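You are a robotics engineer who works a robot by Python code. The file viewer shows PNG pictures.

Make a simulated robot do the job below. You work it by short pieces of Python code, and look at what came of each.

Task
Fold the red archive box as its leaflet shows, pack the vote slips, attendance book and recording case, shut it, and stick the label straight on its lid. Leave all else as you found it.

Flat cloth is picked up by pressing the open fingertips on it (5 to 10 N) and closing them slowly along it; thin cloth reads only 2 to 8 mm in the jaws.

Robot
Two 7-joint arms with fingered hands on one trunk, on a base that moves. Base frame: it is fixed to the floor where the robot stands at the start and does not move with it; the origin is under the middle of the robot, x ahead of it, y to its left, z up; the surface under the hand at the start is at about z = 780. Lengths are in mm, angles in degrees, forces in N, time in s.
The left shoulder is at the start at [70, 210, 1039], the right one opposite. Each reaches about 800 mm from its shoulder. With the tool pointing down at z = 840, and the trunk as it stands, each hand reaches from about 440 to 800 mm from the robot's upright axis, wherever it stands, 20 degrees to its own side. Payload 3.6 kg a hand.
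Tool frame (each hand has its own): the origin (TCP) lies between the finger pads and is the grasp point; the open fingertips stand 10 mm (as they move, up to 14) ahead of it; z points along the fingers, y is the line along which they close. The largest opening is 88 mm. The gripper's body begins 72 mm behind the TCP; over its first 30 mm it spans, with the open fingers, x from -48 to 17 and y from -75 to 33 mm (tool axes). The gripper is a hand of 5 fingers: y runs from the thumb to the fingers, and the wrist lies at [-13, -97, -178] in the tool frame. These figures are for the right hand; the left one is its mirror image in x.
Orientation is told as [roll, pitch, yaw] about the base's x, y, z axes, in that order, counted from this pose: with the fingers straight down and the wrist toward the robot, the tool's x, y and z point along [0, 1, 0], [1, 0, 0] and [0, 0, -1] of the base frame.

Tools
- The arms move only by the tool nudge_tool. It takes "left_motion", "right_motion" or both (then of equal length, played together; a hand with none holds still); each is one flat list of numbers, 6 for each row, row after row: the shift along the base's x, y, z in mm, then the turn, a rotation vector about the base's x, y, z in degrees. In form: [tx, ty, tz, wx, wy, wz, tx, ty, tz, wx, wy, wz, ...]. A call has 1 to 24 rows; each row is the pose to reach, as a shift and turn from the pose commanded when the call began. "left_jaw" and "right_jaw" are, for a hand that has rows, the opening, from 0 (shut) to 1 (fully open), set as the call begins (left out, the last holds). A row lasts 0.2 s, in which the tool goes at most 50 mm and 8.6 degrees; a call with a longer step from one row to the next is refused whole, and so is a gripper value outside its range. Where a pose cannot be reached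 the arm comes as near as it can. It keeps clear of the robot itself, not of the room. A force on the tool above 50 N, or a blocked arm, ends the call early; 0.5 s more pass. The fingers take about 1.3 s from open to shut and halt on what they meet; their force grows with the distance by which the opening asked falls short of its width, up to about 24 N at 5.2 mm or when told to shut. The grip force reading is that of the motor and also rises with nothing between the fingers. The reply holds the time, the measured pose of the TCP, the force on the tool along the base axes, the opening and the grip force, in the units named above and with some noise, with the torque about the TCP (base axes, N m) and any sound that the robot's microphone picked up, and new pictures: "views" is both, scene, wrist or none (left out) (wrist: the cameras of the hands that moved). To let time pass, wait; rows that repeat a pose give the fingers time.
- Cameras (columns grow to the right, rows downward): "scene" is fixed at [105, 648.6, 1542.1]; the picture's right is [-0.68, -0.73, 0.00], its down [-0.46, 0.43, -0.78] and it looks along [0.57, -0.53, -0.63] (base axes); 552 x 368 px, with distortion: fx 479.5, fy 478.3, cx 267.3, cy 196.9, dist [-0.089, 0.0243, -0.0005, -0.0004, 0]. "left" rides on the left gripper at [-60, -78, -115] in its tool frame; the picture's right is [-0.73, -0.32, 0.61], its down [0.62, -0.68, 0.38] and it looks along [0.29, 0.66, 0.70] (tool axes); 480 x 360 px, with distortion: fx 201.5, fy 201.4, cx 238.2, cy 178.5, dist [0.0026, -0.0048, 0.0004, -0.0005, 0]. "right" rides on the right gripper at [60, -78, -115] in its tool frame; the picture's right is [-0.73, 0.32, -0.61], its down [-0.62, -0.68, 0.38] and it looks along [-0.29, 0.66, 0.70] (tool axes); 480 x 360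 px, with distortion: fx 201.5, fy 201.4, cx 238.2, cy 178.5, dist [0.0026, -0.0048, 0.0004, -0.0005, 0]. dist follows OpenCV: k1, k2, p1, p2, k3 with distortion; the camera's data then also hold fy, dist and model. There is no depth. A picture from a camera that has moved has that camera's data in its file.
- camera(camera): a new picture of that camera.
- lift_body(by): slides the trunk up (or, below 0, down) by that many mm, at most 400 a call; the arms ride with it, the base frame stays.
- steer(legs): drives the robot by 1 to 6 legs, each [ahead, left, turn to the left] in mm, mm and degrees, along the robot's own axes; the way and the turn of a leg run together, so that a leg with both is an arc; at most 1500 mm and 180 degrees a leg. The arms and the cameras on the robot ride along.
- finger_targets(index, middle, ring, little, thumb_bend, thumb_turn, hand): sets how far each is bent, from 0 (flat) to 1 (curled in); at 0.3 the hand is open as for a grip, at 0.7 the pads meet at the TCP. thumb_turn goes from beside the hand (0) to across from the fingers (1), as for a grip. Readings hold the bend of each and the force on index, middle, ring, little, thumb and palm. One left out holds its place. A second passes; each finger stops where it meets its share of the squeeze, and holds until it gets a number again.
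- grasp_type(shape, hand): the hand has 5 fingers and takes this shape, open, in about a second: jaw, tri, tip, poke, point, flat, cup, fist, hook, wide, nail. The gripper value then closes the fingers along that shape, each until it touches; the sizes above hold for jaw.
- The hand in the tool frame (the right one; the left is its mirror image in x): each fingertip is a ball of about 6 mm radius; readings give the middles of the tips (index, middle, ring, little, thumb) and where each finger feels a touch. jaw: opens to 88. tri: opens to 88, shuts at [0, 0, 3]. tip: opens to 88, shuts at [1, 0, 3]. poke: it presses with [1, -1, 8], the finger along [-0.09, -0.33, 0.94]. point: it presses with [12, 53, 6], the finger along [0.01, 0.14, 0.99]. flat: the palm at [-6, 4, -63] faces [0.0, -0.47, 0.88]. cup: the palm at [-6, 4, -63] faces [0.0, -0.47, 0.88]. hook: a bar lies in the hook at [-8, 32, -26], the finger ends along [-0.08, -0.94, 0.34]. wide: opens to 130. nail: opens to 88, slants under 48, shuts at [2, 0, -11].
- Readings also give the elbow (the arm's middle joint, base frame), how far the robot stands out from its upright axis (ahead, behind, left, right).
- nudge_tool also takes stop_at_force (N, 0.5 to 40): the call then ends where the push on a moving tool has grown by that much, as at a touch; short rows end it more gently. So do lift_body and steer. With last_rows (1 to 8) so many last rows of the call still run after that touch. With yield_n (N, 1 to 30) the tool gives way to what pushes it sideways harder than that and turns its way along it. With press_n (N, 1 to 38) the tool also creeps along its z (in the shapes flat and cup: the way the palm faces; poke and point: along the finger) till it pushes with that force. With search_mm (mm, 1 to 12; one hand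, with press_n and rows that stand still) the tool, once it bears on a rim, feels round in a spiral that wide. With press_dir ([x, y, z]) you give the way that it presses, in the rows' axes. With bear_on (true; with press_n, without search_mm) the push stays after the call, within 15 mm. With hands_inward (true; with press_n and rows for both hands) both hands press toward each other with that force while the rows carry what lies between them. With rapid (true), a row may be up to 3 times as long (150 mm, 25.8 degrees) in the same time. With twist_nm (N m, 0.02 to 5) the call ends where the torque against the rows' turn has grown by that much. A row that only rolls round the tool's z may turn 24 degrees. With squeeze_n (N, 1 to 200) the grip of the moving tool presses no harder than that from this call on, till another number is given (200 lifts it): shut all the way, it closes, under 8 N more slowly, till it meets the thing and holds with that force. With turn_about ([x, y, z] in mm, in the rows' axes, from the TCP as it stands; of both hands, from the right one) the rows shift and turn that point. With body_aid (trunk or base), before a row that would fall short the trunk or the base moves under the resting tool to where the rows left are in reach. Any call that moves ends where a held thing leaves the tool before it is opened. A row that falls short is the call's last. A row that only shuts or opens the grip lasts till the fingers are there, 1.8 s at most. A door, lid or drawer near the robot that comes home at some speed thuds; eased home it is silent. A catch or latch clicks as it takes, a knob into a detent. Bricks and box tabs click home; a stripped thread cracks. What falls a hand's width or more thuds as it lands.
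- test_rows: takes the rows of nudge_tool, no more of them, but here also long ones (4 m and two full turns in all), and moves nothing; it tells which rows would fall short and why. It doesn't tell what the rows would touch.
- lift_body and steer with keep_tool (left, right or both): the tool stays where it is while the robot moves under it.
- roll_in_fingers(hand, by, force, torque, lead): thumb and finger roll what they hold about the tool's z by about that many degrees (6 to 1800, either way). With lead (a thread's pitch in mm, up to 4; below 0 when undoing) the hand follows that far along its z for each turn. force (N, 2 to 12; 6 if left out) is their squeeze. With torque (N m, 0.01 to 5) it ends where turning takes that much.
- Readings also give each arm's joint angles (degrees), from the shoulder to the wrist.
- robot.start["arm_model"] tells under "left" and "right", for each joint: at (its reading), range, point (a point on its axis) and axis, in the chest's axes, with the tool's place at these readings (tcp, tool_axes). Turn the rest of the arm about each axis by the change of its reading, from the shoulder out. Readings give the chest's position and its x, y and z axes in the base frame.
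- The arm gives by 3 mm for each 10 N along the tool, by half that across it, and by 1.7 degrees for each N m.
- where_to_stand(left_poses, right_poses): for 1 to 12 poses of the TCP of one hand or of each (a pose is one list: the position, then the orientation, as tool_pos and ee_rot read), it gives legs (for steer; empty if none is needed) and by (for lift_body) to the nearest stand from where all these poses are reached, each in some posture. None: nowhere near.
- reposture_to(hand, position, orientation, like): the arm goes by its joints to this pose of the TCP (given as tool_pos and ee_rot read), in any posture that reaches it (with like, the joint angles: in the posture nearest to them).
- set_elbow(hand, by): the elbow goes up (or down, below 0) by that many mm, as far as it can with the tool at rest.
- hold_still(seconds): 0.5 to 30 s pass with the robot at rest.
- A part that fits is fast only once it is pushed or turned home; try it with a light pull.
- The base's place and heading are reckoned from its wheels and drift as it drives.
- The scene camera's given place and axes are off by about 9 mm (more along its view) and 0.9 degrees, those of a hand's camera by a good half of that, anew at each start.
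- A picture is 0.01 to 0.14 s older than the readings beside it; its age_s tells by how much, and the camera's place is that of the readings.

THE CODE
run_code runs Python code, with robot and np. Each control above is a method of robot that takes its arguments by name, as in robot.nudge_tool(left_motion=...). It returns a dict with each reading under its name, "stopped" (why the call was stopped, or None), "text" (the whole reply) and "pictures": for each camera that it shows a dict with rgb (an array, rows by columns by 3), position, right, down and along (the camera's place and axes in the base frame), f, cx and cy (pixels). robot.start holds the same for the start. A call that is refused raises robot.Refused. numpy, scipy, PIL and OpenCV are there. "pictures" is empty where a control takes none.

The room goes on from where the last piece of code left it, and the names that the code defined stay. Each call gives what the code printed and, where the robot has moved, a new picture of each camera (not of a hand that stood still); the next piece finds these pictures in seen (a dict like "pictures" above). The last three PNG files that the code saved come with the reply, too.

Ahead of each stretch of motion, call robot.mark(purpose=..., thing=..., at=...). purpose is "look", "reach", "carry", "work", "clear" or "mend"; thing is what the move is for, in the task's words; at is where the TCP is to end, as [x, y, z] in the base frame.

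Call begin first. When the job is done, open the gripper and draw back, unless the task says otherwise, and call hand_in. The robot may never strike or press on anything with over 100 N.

Request:
begin()

```text
The code runs in /workdir/runs/start0.
clock: 0.0
left_tool_pos: [366.6, 560.2, 906.4]
left_ee_rot: [0.0, 0.2, 0.0]
left_ft_force: [-0.7, -1.0, -0.2]
left_torque: [-0.01, 0.01, 0.03]
left_gripper_width: 87.6
left_finger_force: 0.0
left_shape: jaw
left_bend: [0.3, 0.3, 0.3, 0.3, 0.3, 0.97]
left_finger forces: [0.1, 0.0, 0.0, 0.1, 0.0, 0.1]
left_fingertips: [[-4.8, 48.8, 1.7], [8.6, 50.1, 2.7], [22.3, 50.1, -0.5], [35.1, 49.0, -16.1], [0.7, -49.7, 0.7]]
left_joint angles: [72.5, 112.9, -70.9, 103.9, 102.9, -54.5, -9.6]
left_elbow: [-15.8, 506.0, 1078.5]
right_tool_pos: [556.1, -121.0, 1004.9]
right_ee_rot: [-0.1, 0.0, 0.0]
right_ft_force: [0.8, 0.4, -0.4]
right_torque: [-0.02, -0.01, 0.06]
right_gripper_width: 87.6
right_finger_force: 0.0
right_shape: jaw
right_bend: [0.3, 0.3, 0.3, 0.3, 0.3, 0.97]
right_finger forces: [0.0, 0.0, 0.0, 0.0, 0.1, 0.0]
right_fingertips: [[5.1, 48.5, 1.8], [-9.0, 49.9, 4.2], [-23.2, 49.5, 0.1], [-36.5, 48.7, -16.3], [-0.3, -50.7, 1.0]]
right_joint angles: [112.9, 39.2, -93.0, 102.6, -103.5, 80.8, -115.2]
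right_elbow: [306.9, -382.6, 1137.2]
trunk travel left (down, up): [-575.0, 365.0]
robot x, y, heading: [-1.4, 0.1, -0.1]
stands out: [619.0, 267.0, 614.0, 444.0]
chest position: [3.3, 2.1, 1038.5]
chest axes: [[1.0, 0.0, -0.0019], [0.0, 1.0, -0.0012], [0.0019, 0.0012, 1.0]]
at 0 s; pictures: scene, right, left
```

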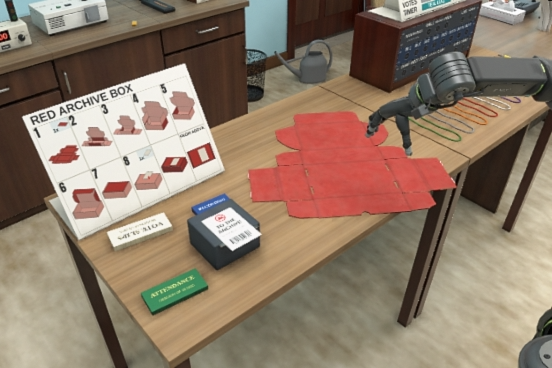

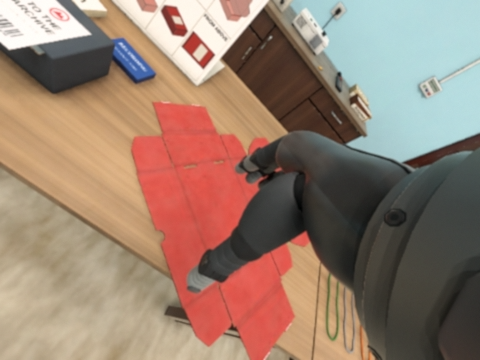

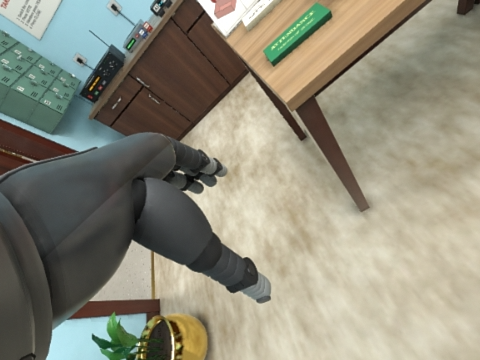

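```python
import cv2, json
from PIL import Image
s=robot.start
print(s.keys())
for k,p in s['pictures'].items():
    print(k,{a:(b if a!='rgb' else b.shape) for a,b in p.items()})
print(s['arm_model'])
def save(rgb,name,box=None,sc=3):
    im=rgb
    if box is not None: im=rgb[box[1]:box[3],box[0]:box[2]]
    im=cv2.resize(np.asarray(im).astype(np.uint8),None,fx=sc,fy=sc,interpolation=cv2.INTER_CUBIC)
    Image.fromarray(im).save(name)
imgs=[robot.camera(camera='scene')['pictures']['scene']['rgb'].astype(np.float32) for i in range(10)]
avg=np.mean(imgs,0)
save(avg,'a.png',(10,55,240,245),6)
save(avg,'b.png',(230,90,480,240),6)
save(avg,'c.png',(90,170,290,330),6)
```

```text
dict_keys(['stopped', 'text', 'clock', 'left_tool_pos', 'left_ee_rot', 'left_ft_force', 'left_torque', 'left_gripper_width', 'left_finger_force', 'left_shape', 'left_bend', 'left_finger forces', 'left_fingertips', 'left_joint angles', 'left_elbow', 'right_tool_pos', 'right_ee_rot', 'right_ft_force', 'right_torque', 'right_gripper_width', 'right_finger_force', 'right_shape', 'right_bend', 'right_finger forces', 'right_fingertips', 'right_joint angles', 'right_elbow', 'trunk travel left (down, up)', 'robot x, y, heading', 'stands out', 'chest position', 'chest axes', 'pictures', 'arm_model'])
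scene {'position': array([ 105. ,  648.6, 1542.1]), 'right': array([-0.6785, -0.7346,  0.    ]), 'down': array([-0.461 ,  0.4258, -0.7786]), 'along': array([ 0.5719, -0.5283, -0.6276]), 'f': 479.5, 'cx': 267.3, 'cy': 196.9, 'fy': 478.3, 'dist': array([-0.089 ,  0.0243, -0.0005, -0.0004,  0.    ]), 'model': 'radial', 'age_s': 0.106, 'rgb': (368, 552, 3)}
right {'position': array([ 477.4,  -58.7, 1120.6]), 'right': array([ 0.3236, -0.7246,  0.6084]), 'down': array([-0.681 , -0.6248, -0.3818]), 'along': array([ 0.6568, -0.2909, -0.6957]), 'f': 201.5, 'cx': 238.2, 'cy': 178.5, 'fy': 201.4, 'dist': array([ 0.0026, -0.0048,  0.0004, -0.0005,  0.    ]), 'model': 'radial', 'age_s': 0.037, 'rgb': (360, 480, 3)}
left {'position': array([ 288.6,  501.5, 1024.1]), 'right': array([-0.3235, -0.726 , -0.6069]), 'down': array([-0.6812,  0.6238, -0.3831]), 'along': array([ 0.6567,  0.2894, -0.6964]), 'f': 201.5, 'cx': 238.2, 'cy': 178.5, 'fy': 201.4, 'dist': array([ 0.0026, -0.0048,  0.0004, -0.0005,  0.    ]), 'model': 'radial', 'age_s': 0.038, 'rgb': (360, 480, 3)}
{'left': {'at': [72.49, 112.92, -70.9, 103.95, 102.94, -54.51, -9.57], 'range': [[-66.0, 170.0], [-23.0, 147.0], [-147.0, 147.0], [2.0, 144.0], [-164.0, 164.0], [-81.0, 81.0], [-172.0, 172.0]], 'point': [[68.0, 141.1, 0.4], [68.0, 209.1, 0.5], [33.8, 293.8, 11.3], [-18.9, 502.3, 38.1], [69.4, 543.5, 43.9], [265.6, 570.2, 48.3], [298.8, 570.3, 4.5]], 'axis': [[0.0, -1.0, -0.0012], [0.299, -0.0011, 0.9542], [0.3716, -0.9209, -0.1175], [0.005, 0.1286, -0.9917], [-0.9906, -0.1351, -0.0225], [0.1322, -0.9863, 0.0986], [-0.604, -0.0013, 0.797]], 'slides': [False, False, False, False, False, False, False], 'tcp': [362.9, 557.9, -129.2], 'tool_axes': [[0.0003, 1.0, 0.0018], [1.0, -0.0003, 0.0027], [0.0027, 0.0018, -1.0]]}, 'right':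 {'at': [112.89, 39.18, -92.99, 102.63, -103.47, 80.85, -115.19], 'range': [[-66.0, 170.0], [-23.0, 147.0], [-147.0, 147.0], [2.0, 144.0], [-164.0, 164.0], [-81.0, 81.0], [-172.0, 172.0]], 'point': [[68.0, -143.6, 0.1], [68.0, -211.5, 0.0], [133.7, -269.7, 27.8], [304.4, -382.9, 98.5], [368.7, -312.6, 120.3], [453.9, -135.7, 145.8], [487.1, -135.6, 101.9]], 'axis': [[0.0, -1.0, -0.0012], [0.3907, 0.0011, -0.9205], [0.7136, -0.6321, 0.3021], [-0.3598, 0.0394, 0.9322], [0.4305, 0.8934, 0.1284], [-0.7212, 0.426, -0.5463], [0.6043, 0.0014, -0.7968]], 'slides': [False, False, False, False, False, False, False], 'tcp': [551.3, -122.8, -31.8], 'tool_axes': [[-0.0005, 1.0, 0.0013], [1.0, 0.0005, 0.0031], [0.0031, 0.0013, -1.0]]}}
at 0 s; pictures: a.png, b.png, c.png
```

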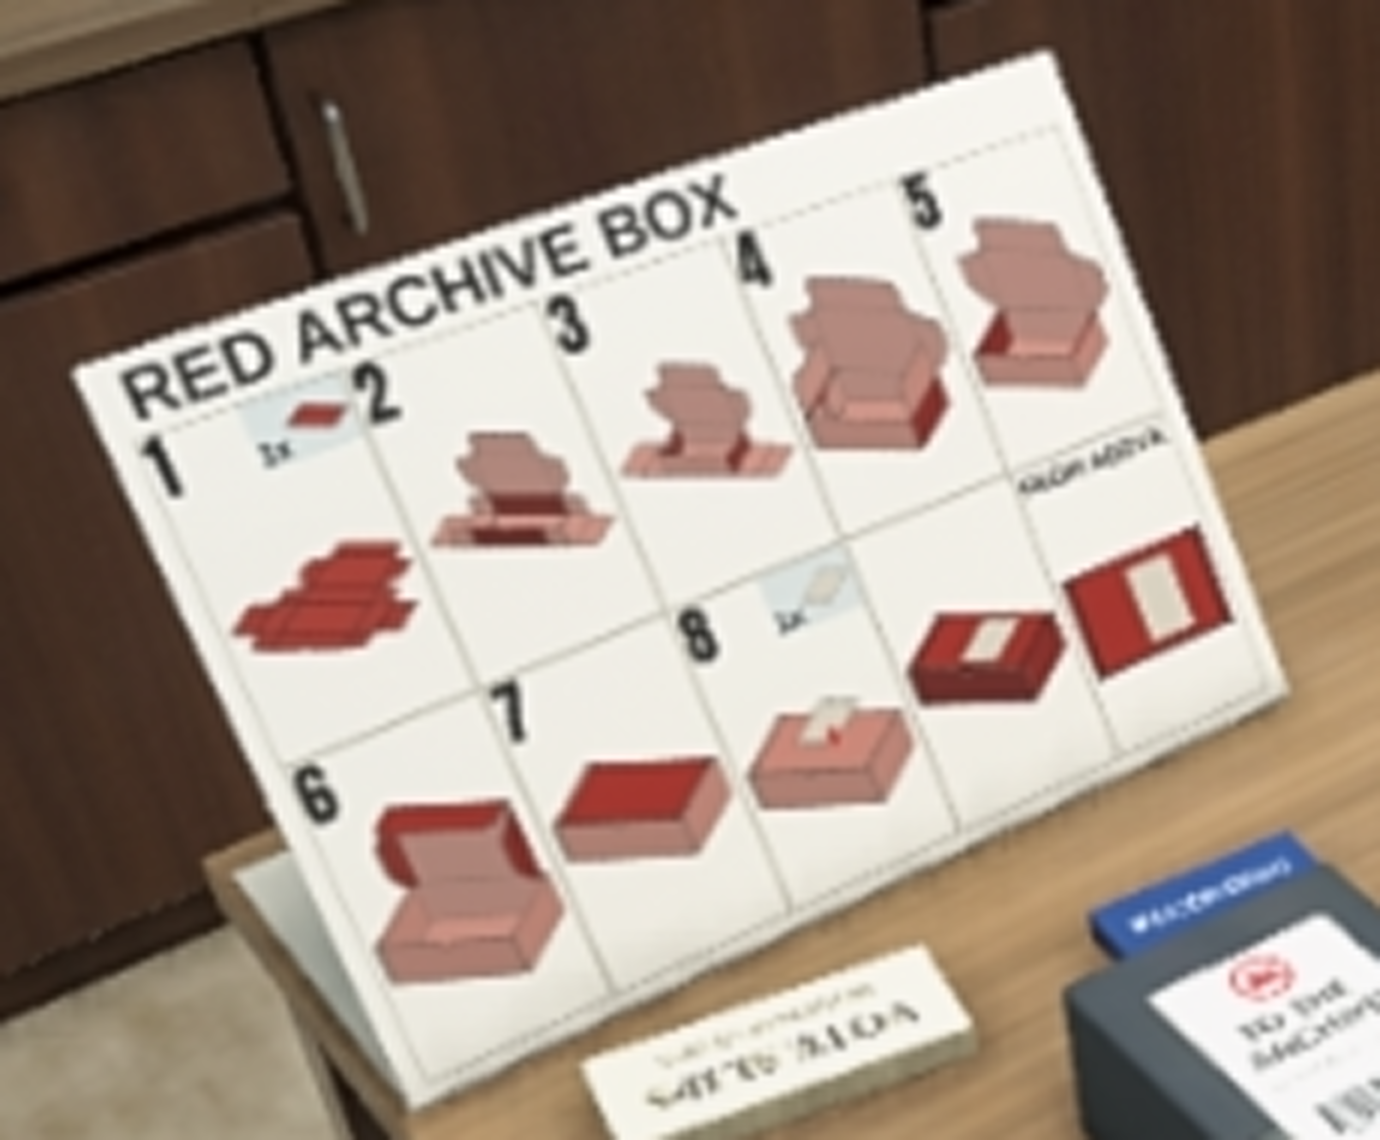

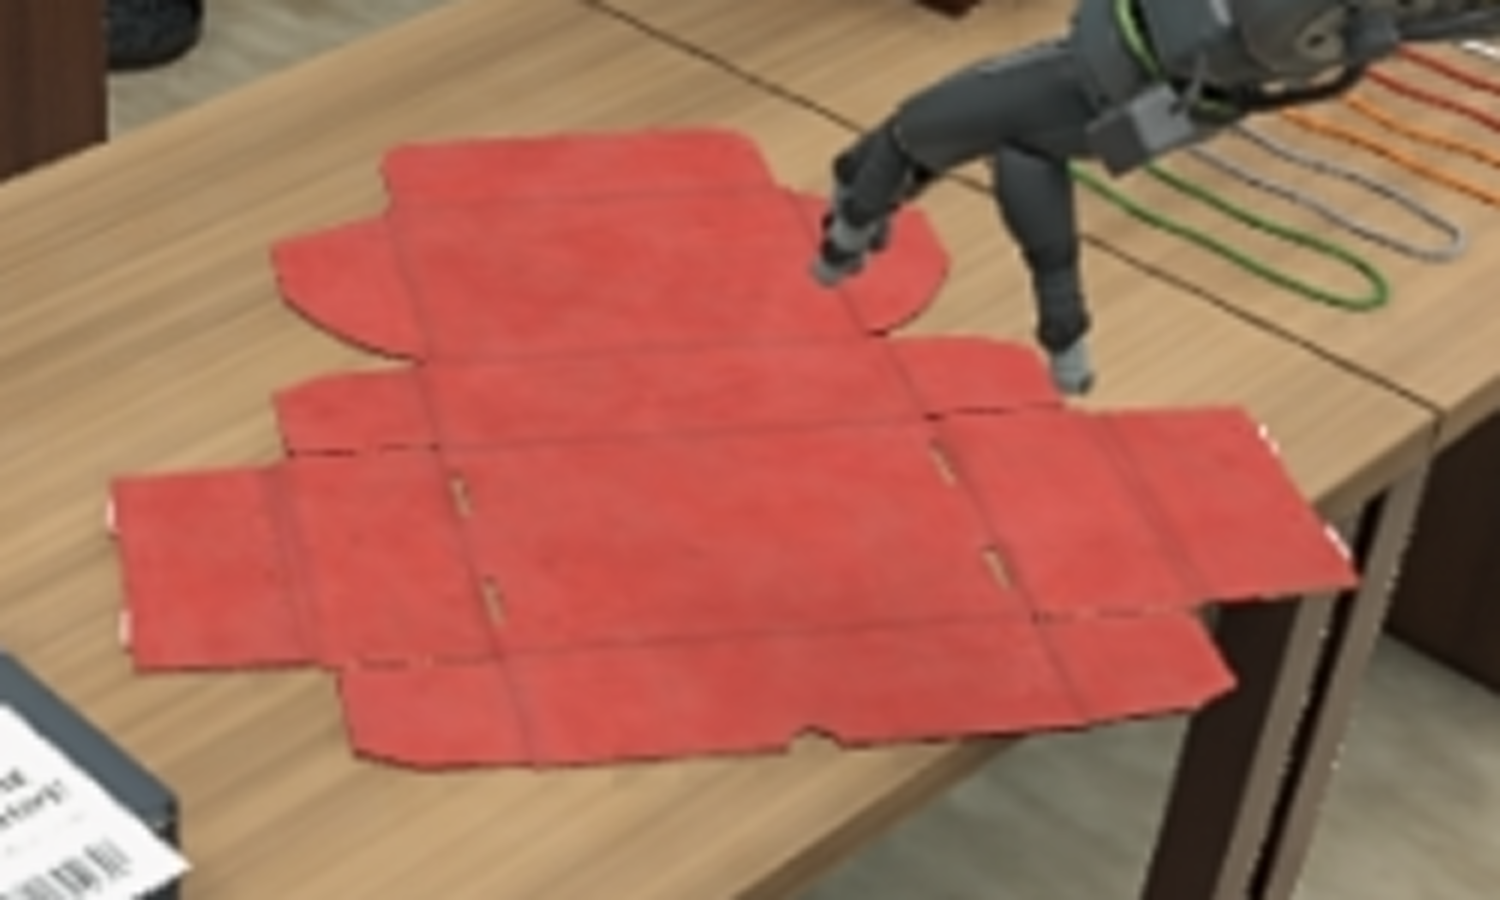

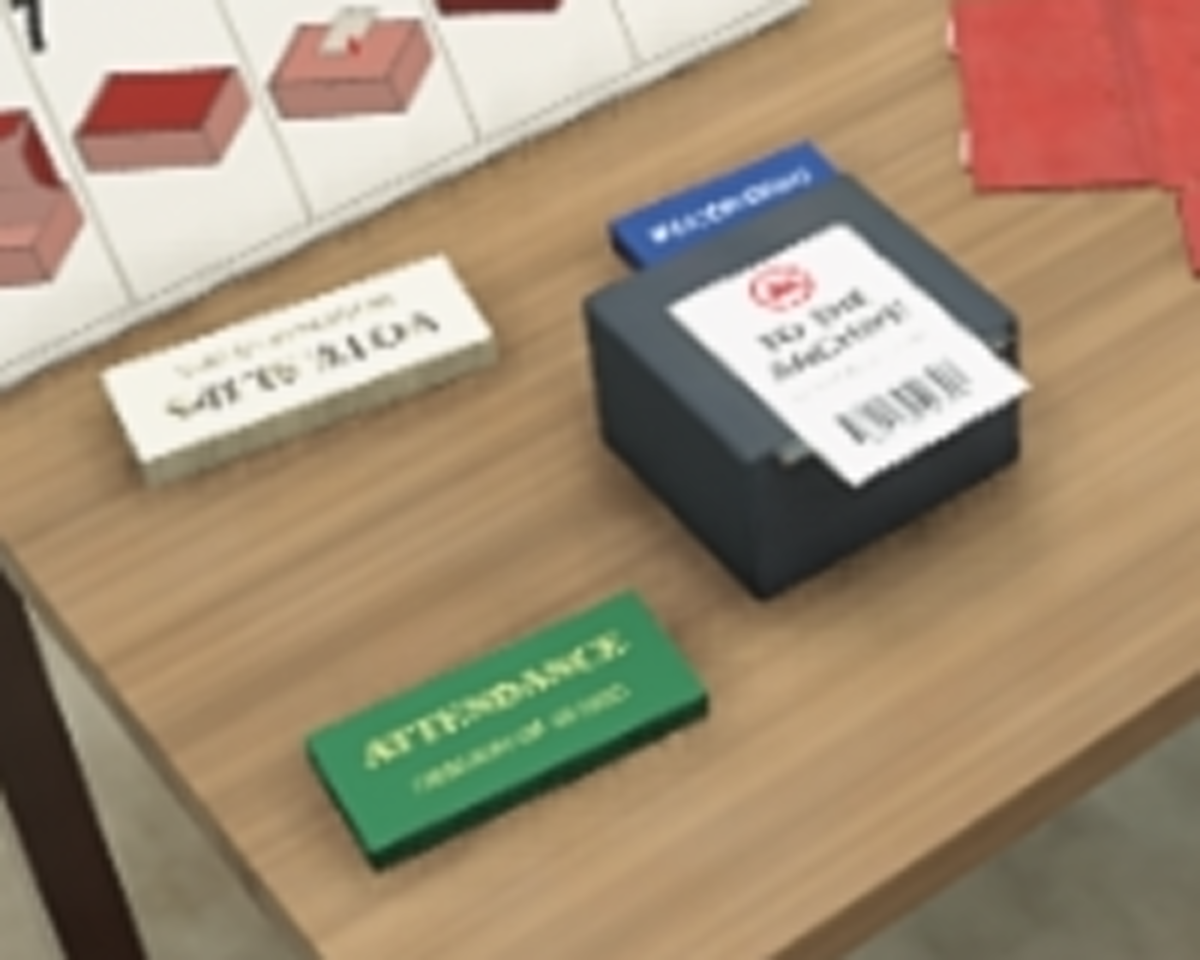

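```python
from scipy.spatial.transform import Rotation as Rot
def proj(c,P):
    P=np.atleast_2d(np.asarray(P,float))-np.asarray(c['position'])
    x=P@c['right']; y=P@c['down']; z=P@c['along']
    x=x/z; y=y/z
    k1,k2,p1,p2,k3=c['dist']; r2=x*x+y*y
    d=1+k1*r2+k2*r2*r2+k3*r2**3
    xd=x*d+2*p1*x*y+p2*(r2+2*x*x); yd=y*d+p1*(r2+2*y*y)+2*p2*x*y
    u=c['f']*xd+c['cx']; v=c['fy']*yd+c['cy']
    u[z<=0]=-1e4
    return np.stack([u,v],1)
def ray(c,u,v):
    K=np.array([[c['f'],0,c['cx']],[0,c['fy'],c['cy']],[0,0,1]])
    p=cv2.undistortPoints(np.array([[[u,v]]],float),K,np.asarray(c['dist'],float))[0,0]
    d=p[0]*np.asarray(c['right'])+p[1]*np.asarray(c['down'])+np.asarray(c['along'])
    return d/np.linalg.norm(d)
def hit(c,u,v,z):
    d=ray(c,u,v); p=np.asarray(c['position'])
    return p+d*(z-p[2])/d[2]
def topview(c,z,xr,yr,s=2,rgb=None,grid=50):
    # image up = +x, image left=+y
    H=int((xr[1]-xr[0])*s); W=int((yr[1]-yr[0])*s)
    X=xr[1]-np.arange(H)/s; Y=yr[1]-np.arange(W)/s
    XX,YY=np.meshgrid(X,Y,indexing='ij')
    P=np.stack([XX.ravel(),YY.ravel(),np.full(XX.size,z)],1)
    uv=proj(c,P).astype(np.float32)
    im=cv2.remap(np.asarray(c['rgb'] if rgb is None else rgb).astype(np.uint8),uv[:,0].reshape(H,W),uv[:,1].reshape(H,W),cv2.INTER_CUBIC)
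    if grid:
        for x in range(int(np.ceil(xr[0]/grid))*grid,int(xr[1])+1,grid):
            r=int((xr[1]-x)*s); cv2.putText(im,str(x),(2,r-2),0,0.45,(255,255,0),1)
            for y in range(int(np.ceil(yr[0]/grid))*grid,int(yr[1])+1,grid):
                cc=int((yr[1]-y)*s); cv2.drawMarker(im,(cc,r),(0,255,255),cv2.MARKER_CROSS,7,1)
        for y in range(int(np.ceil(yr[0]/grid))*grid,int(yr[1])+1,grid):
            cc=int((yr[1]-y)*s); cv2.putText(im,str(y),(cc+2,12),0,0.45,(255,255,0),1)
    return im
def grab(cam,n=8):
    ps=[robot.camera(camera=cam)['pictures'][cam] for i in range(n)]
    c=dict(ps[-1]); c['rgb']=np.mean([p['rgb'].astype(np.float32) for p in ps],0).round().astype(np.uint8)
    return c
S0=grab('scene',12); R0=grab('right',8); L0=grab('left',8)
Image.fromarray(topview(S0,780,(350,1100),(-600,600),1.3)).save('a.png')
Image.fromarray(topview(R0,780,(350,1100),(-600,600),1.3)).save('b.png')
# leaflet rectified
src=np.float32([[10+75/6,55+368/6],[10+1050/6,55+48/6],[10+1288/6,55+692/6],[10+415/6,55+1108/6]])-0.42
dst=np.float32([[0,0],[1600,0],[1600,1100],[0,1100]])
Image.fromarray(cv2.warpPerspective(S0['rgb'],cv2.getPerspectiveTransform(src,dst),(1600,1100),flags=cv2.INTER_CUBIC)).save('c.png')
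```

```text
at 0 s; pictures: a.png, b.png, c.png
```

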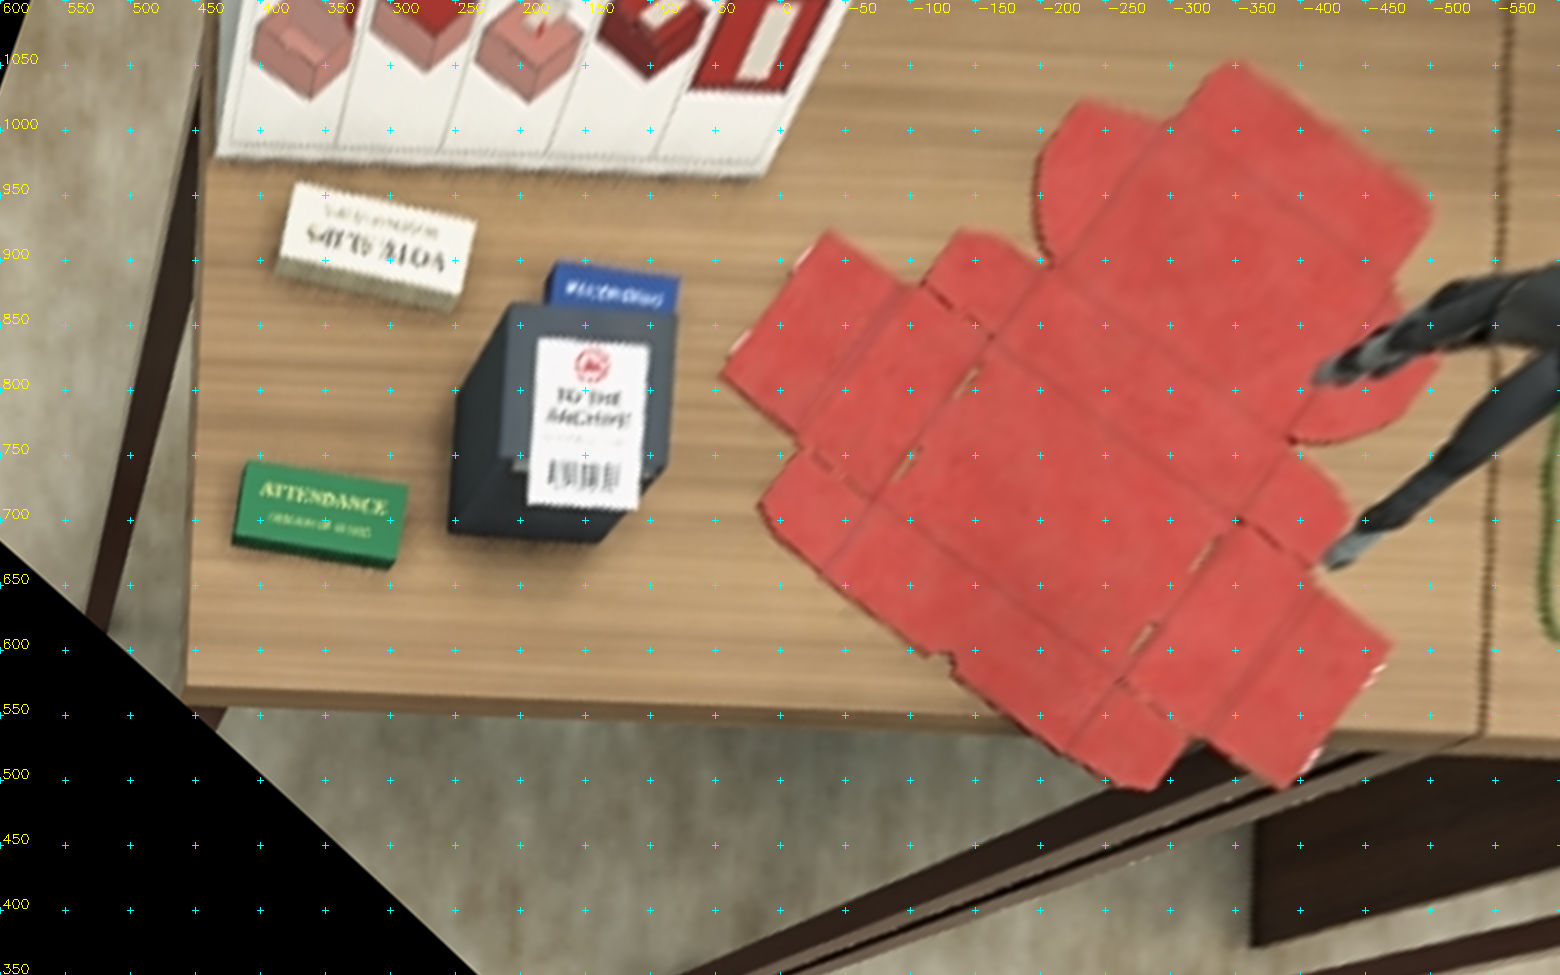

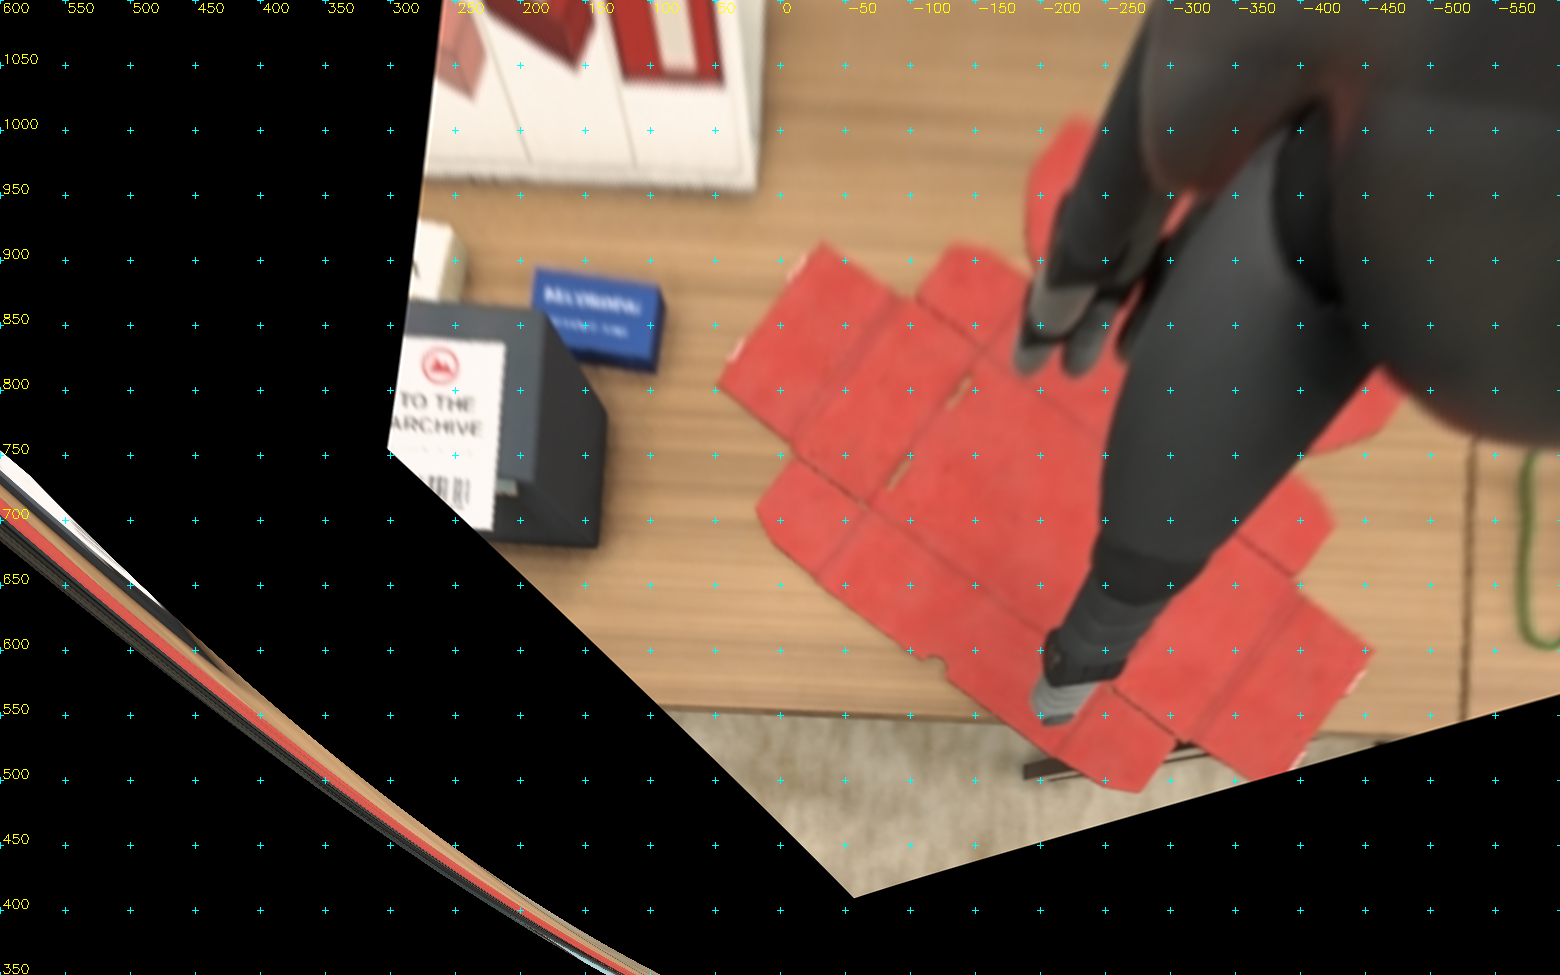

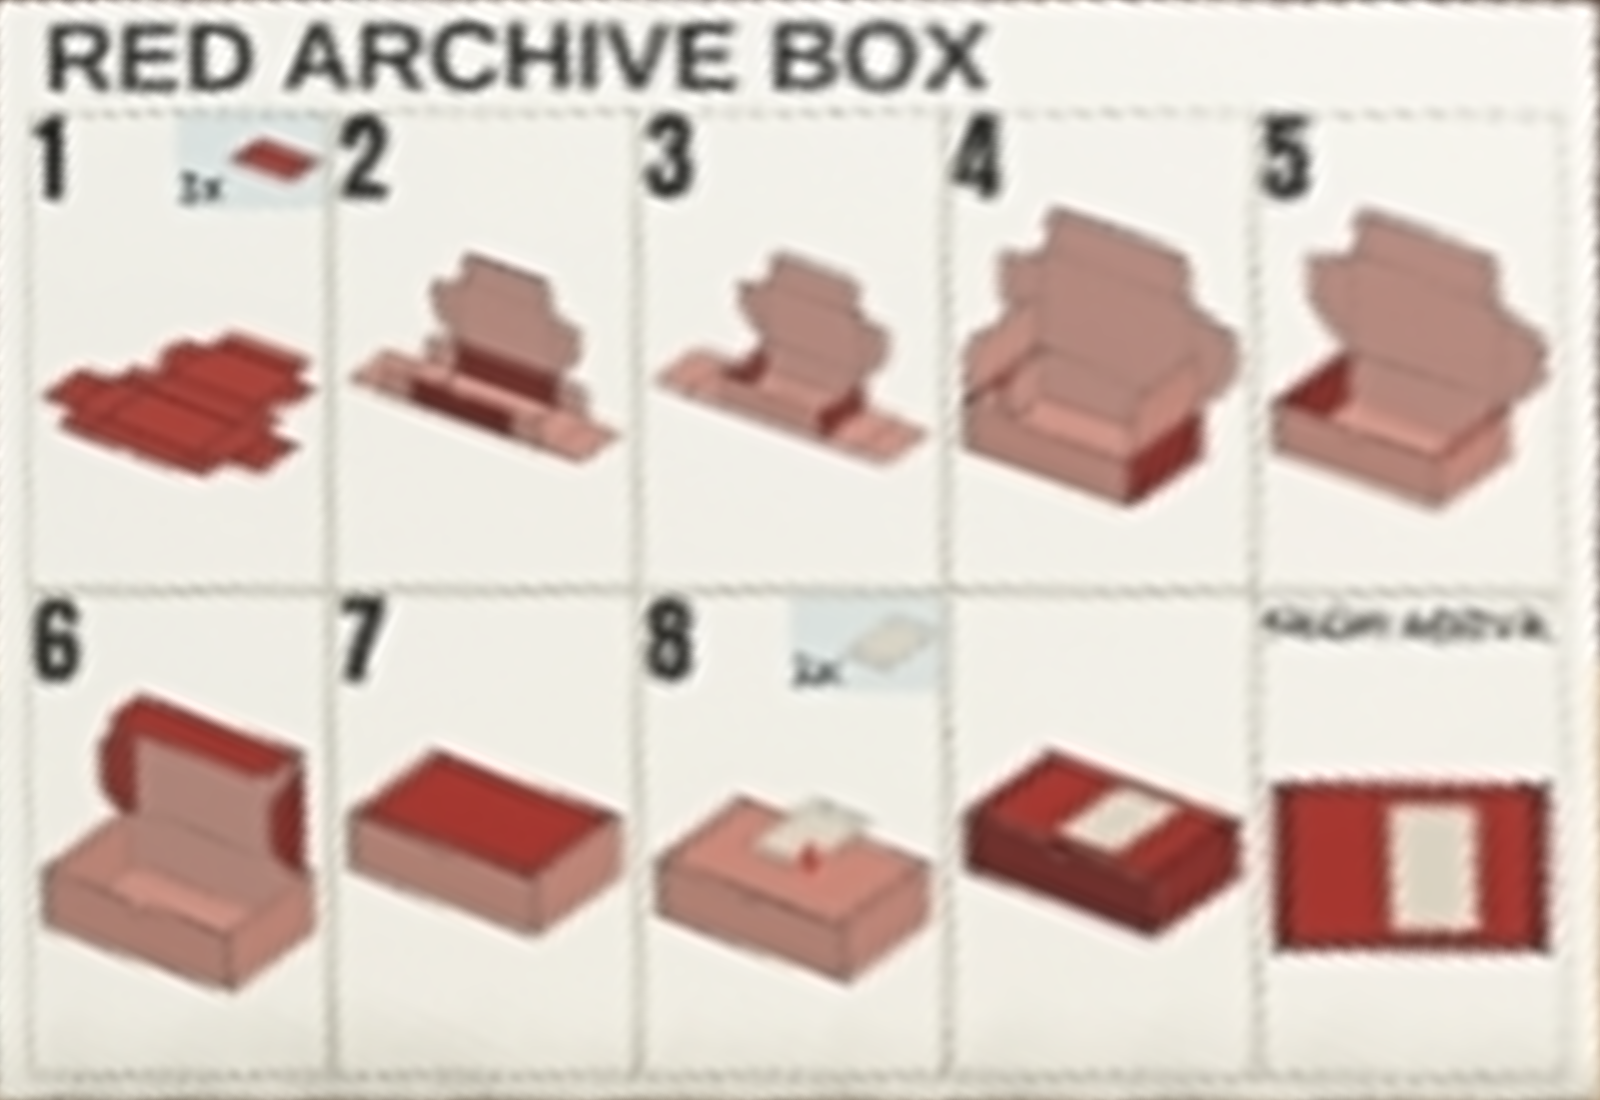

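```python
save(R0['rgb'],'a.png',(120,90,320,360),5)
save(L0['rgb'],'b.png',(140,120,300,320),6)
save(S0['rgb'],'c.png',(240,105,350,225),12)
```

```text
at 0 s; pictures: a.png, b.png, c.png
```

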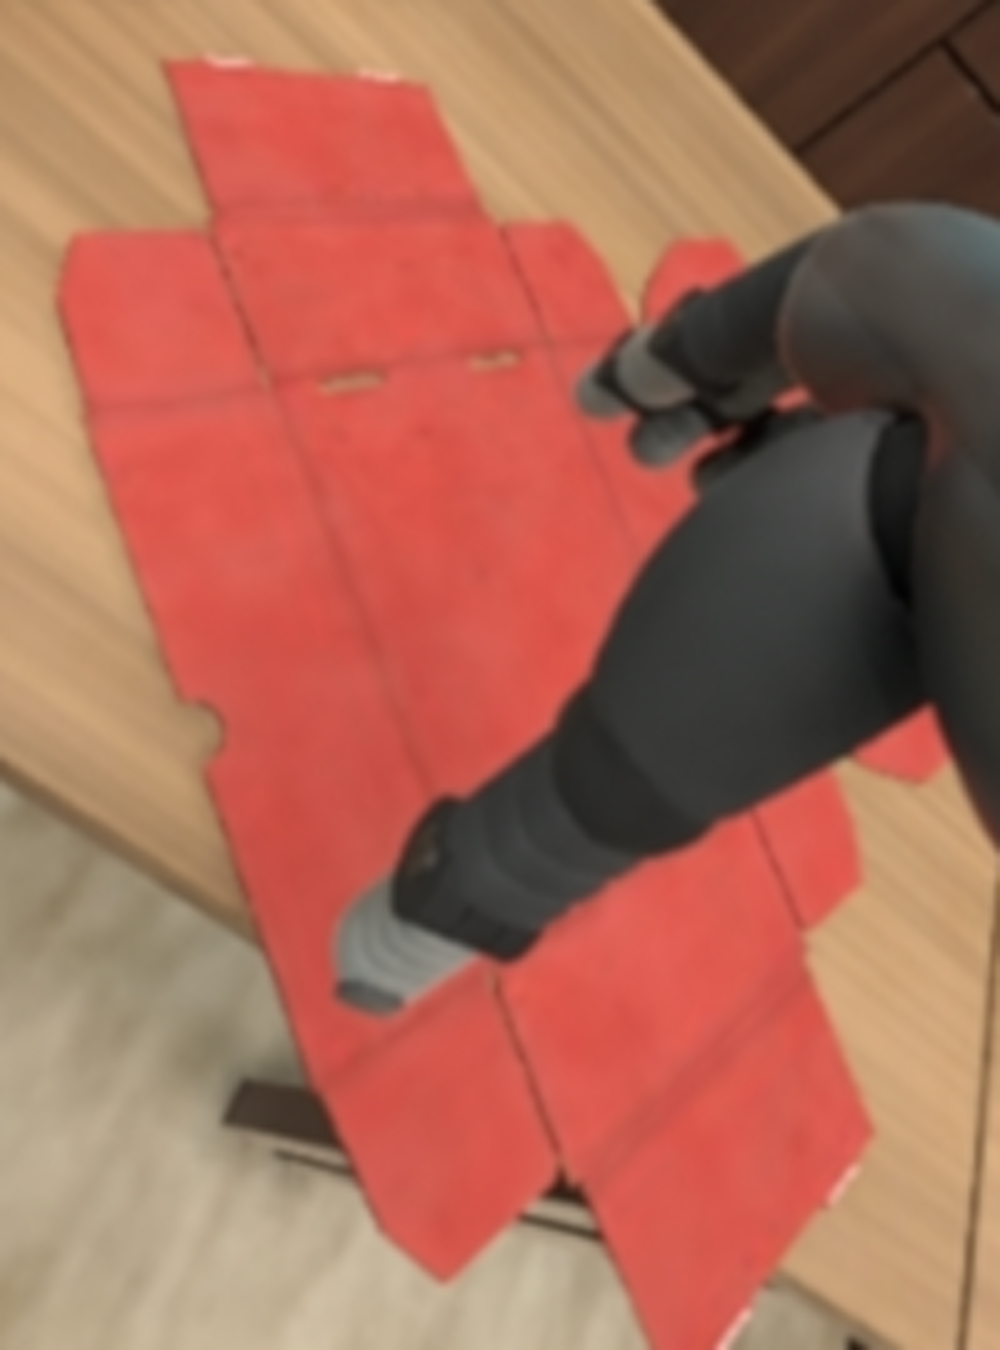

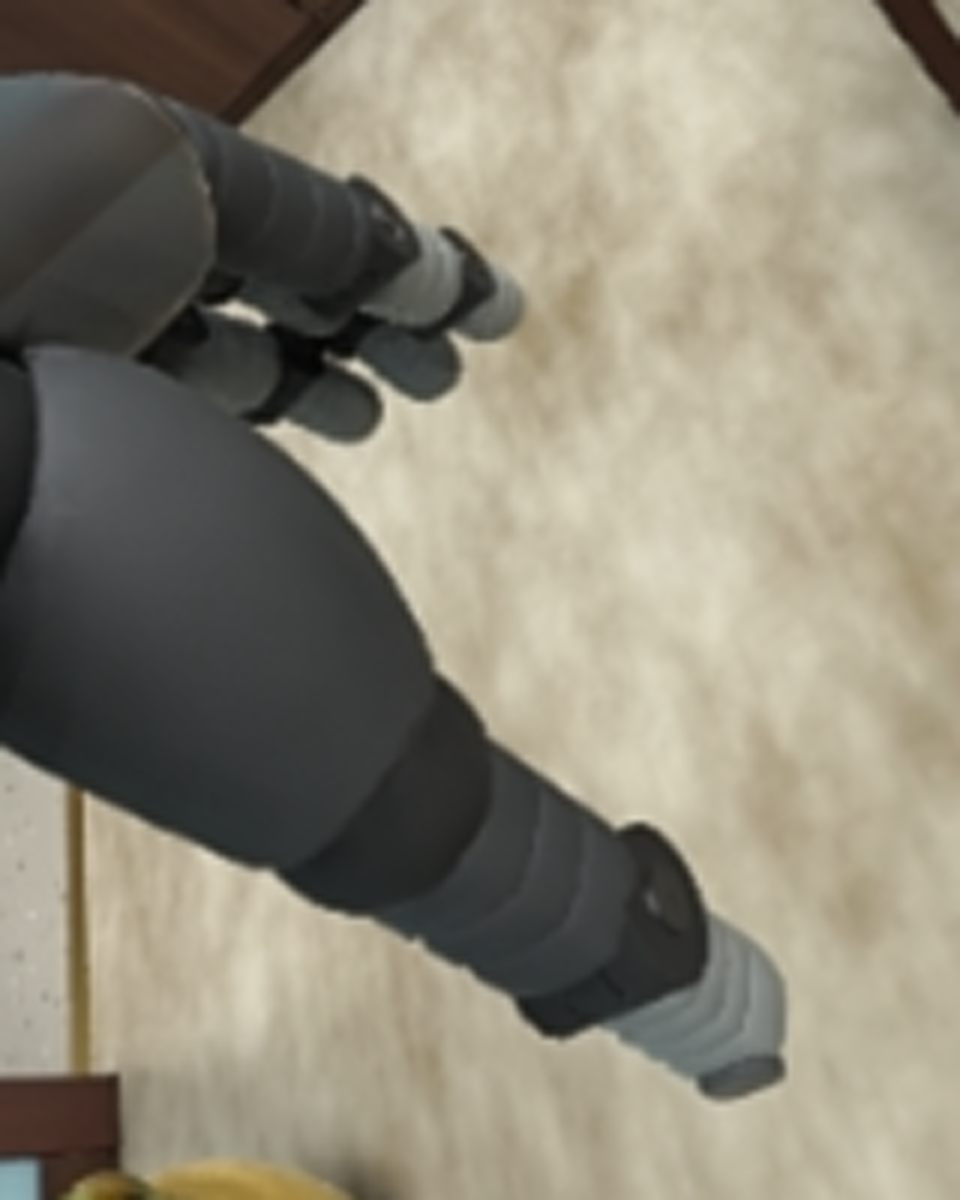

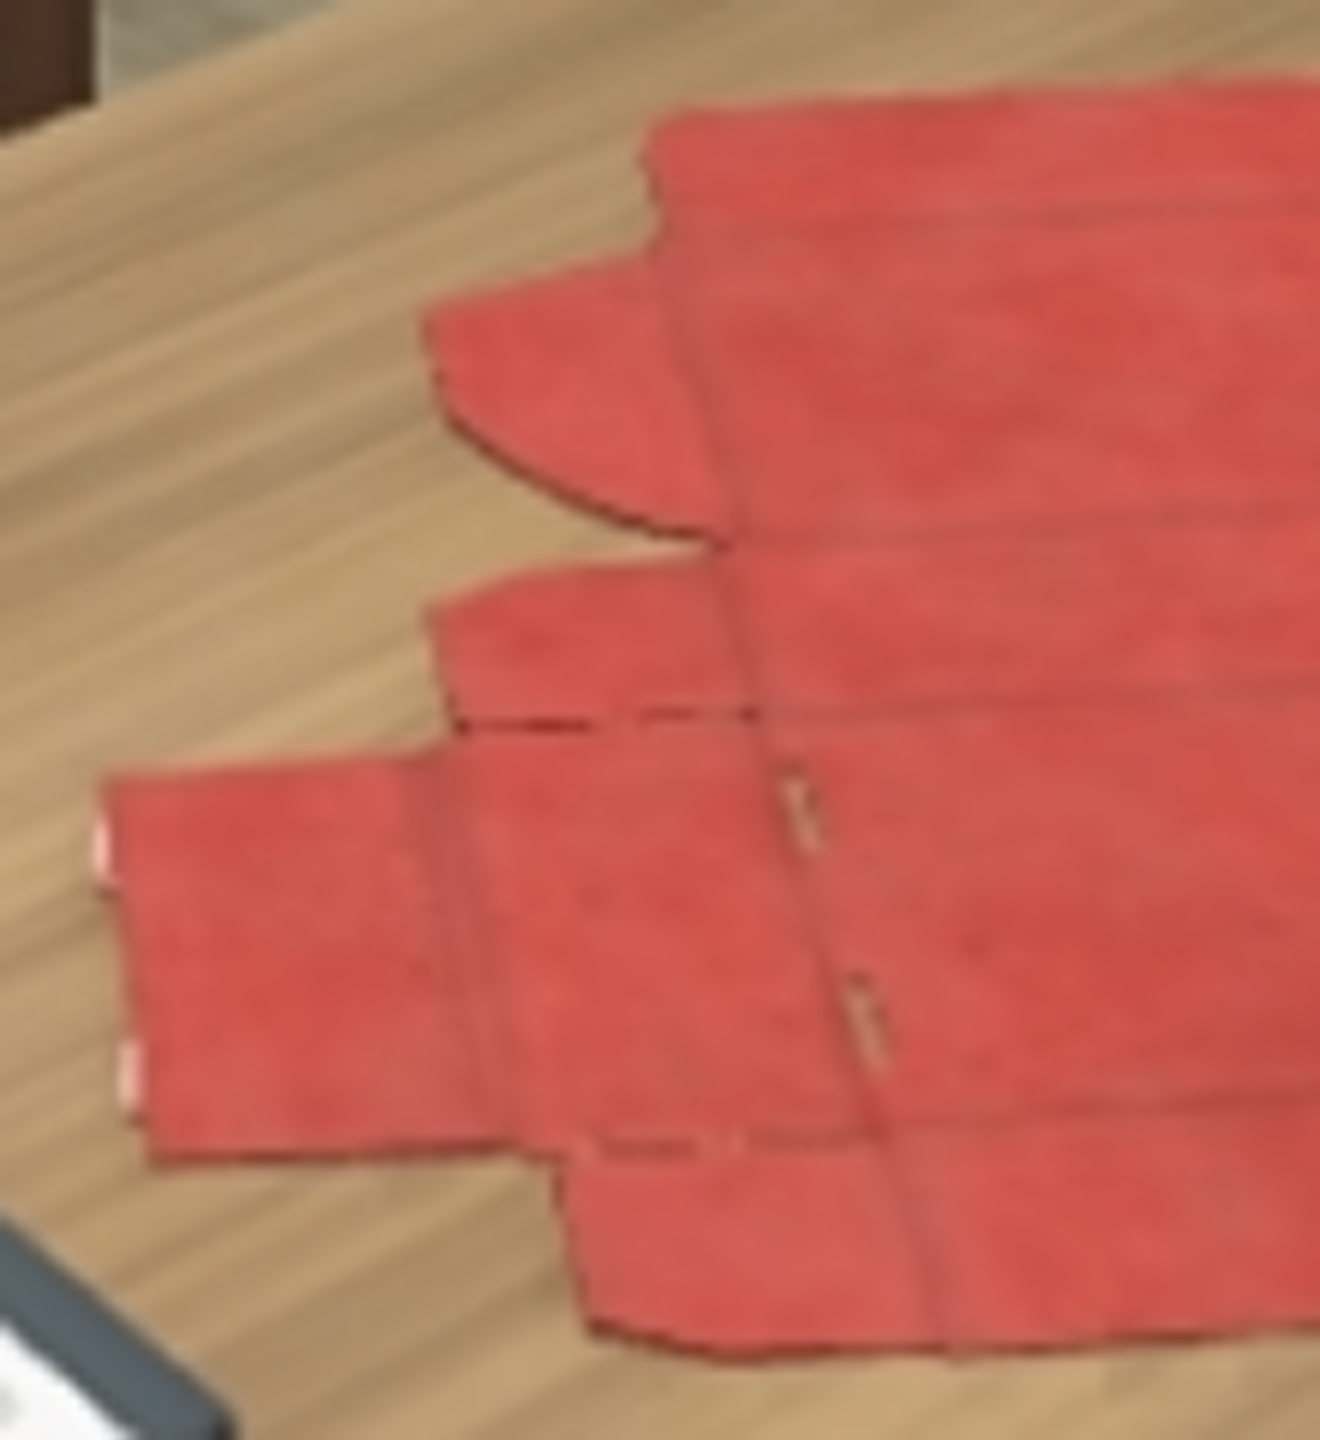

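```python
def boxview(c,z,o,yaw,ur=(-300,300),vr=(-180,380),s=2.5,grid=20):
    a=np.radians(yaw); V=np.array([np.cos(a),np.sin(a),0]); U=np.array([np.sin(a),-np.cos(a),0])
    H=int((vr[1]-vr[0])*s); W=int((ur[1]-ur[0])*s)
    vv,uu=np.meshgrid(vr[1]-np.arange(H)/s,ur[0]+np.arange(W)/s,indexing='ij')
    P=np.array([o[0],o[1],z])+uu.reshape(-1,1)*U+vv.reshape(-1,1)*V
    uv=proj(c,P).astype(np.float32)
    im=cv2.remap(np.asarray(c['rgb']).astype(np.uint8),uv[:,0].reshape(H,W),uv[:,1].reshape(H,W),cv2.INTER_CUBIC)
    if grid:
        for v in range(int(np.ceil(vr[0]/grid))*grid,int(vr[1])+1,grid):
            r=int((vr[1]-v)*s); cv2.putText(im,str(v),(2,r-2),0,0.4,(255,255,0),1)
            for u in range(int(np.ceil(ur[0]/grid))*grid,int(ur[1])+1,grid):
                cc=int((u-ur[0])*s); cv2.circle(im,(cc,r),1,(0,255,255),-1)
        for u in range(int(np.ceil(ur[0]/grid))*grid,int(ur[1])+1,grid):
            cc=int((u-ur[0])*s); cv2.putText(im,str(u),(cc-12,12),0,0.4,(255,255,0),1)
    return im
Image.fromarray(boxview(S0,782,(708,-212),-36.3)).save('a.png')
Image.fromarray(boxview(R0,782,(701,-204),-36.3)).save('b.png')
```

```text
at 0 s; pictures: a.png, b.png
```

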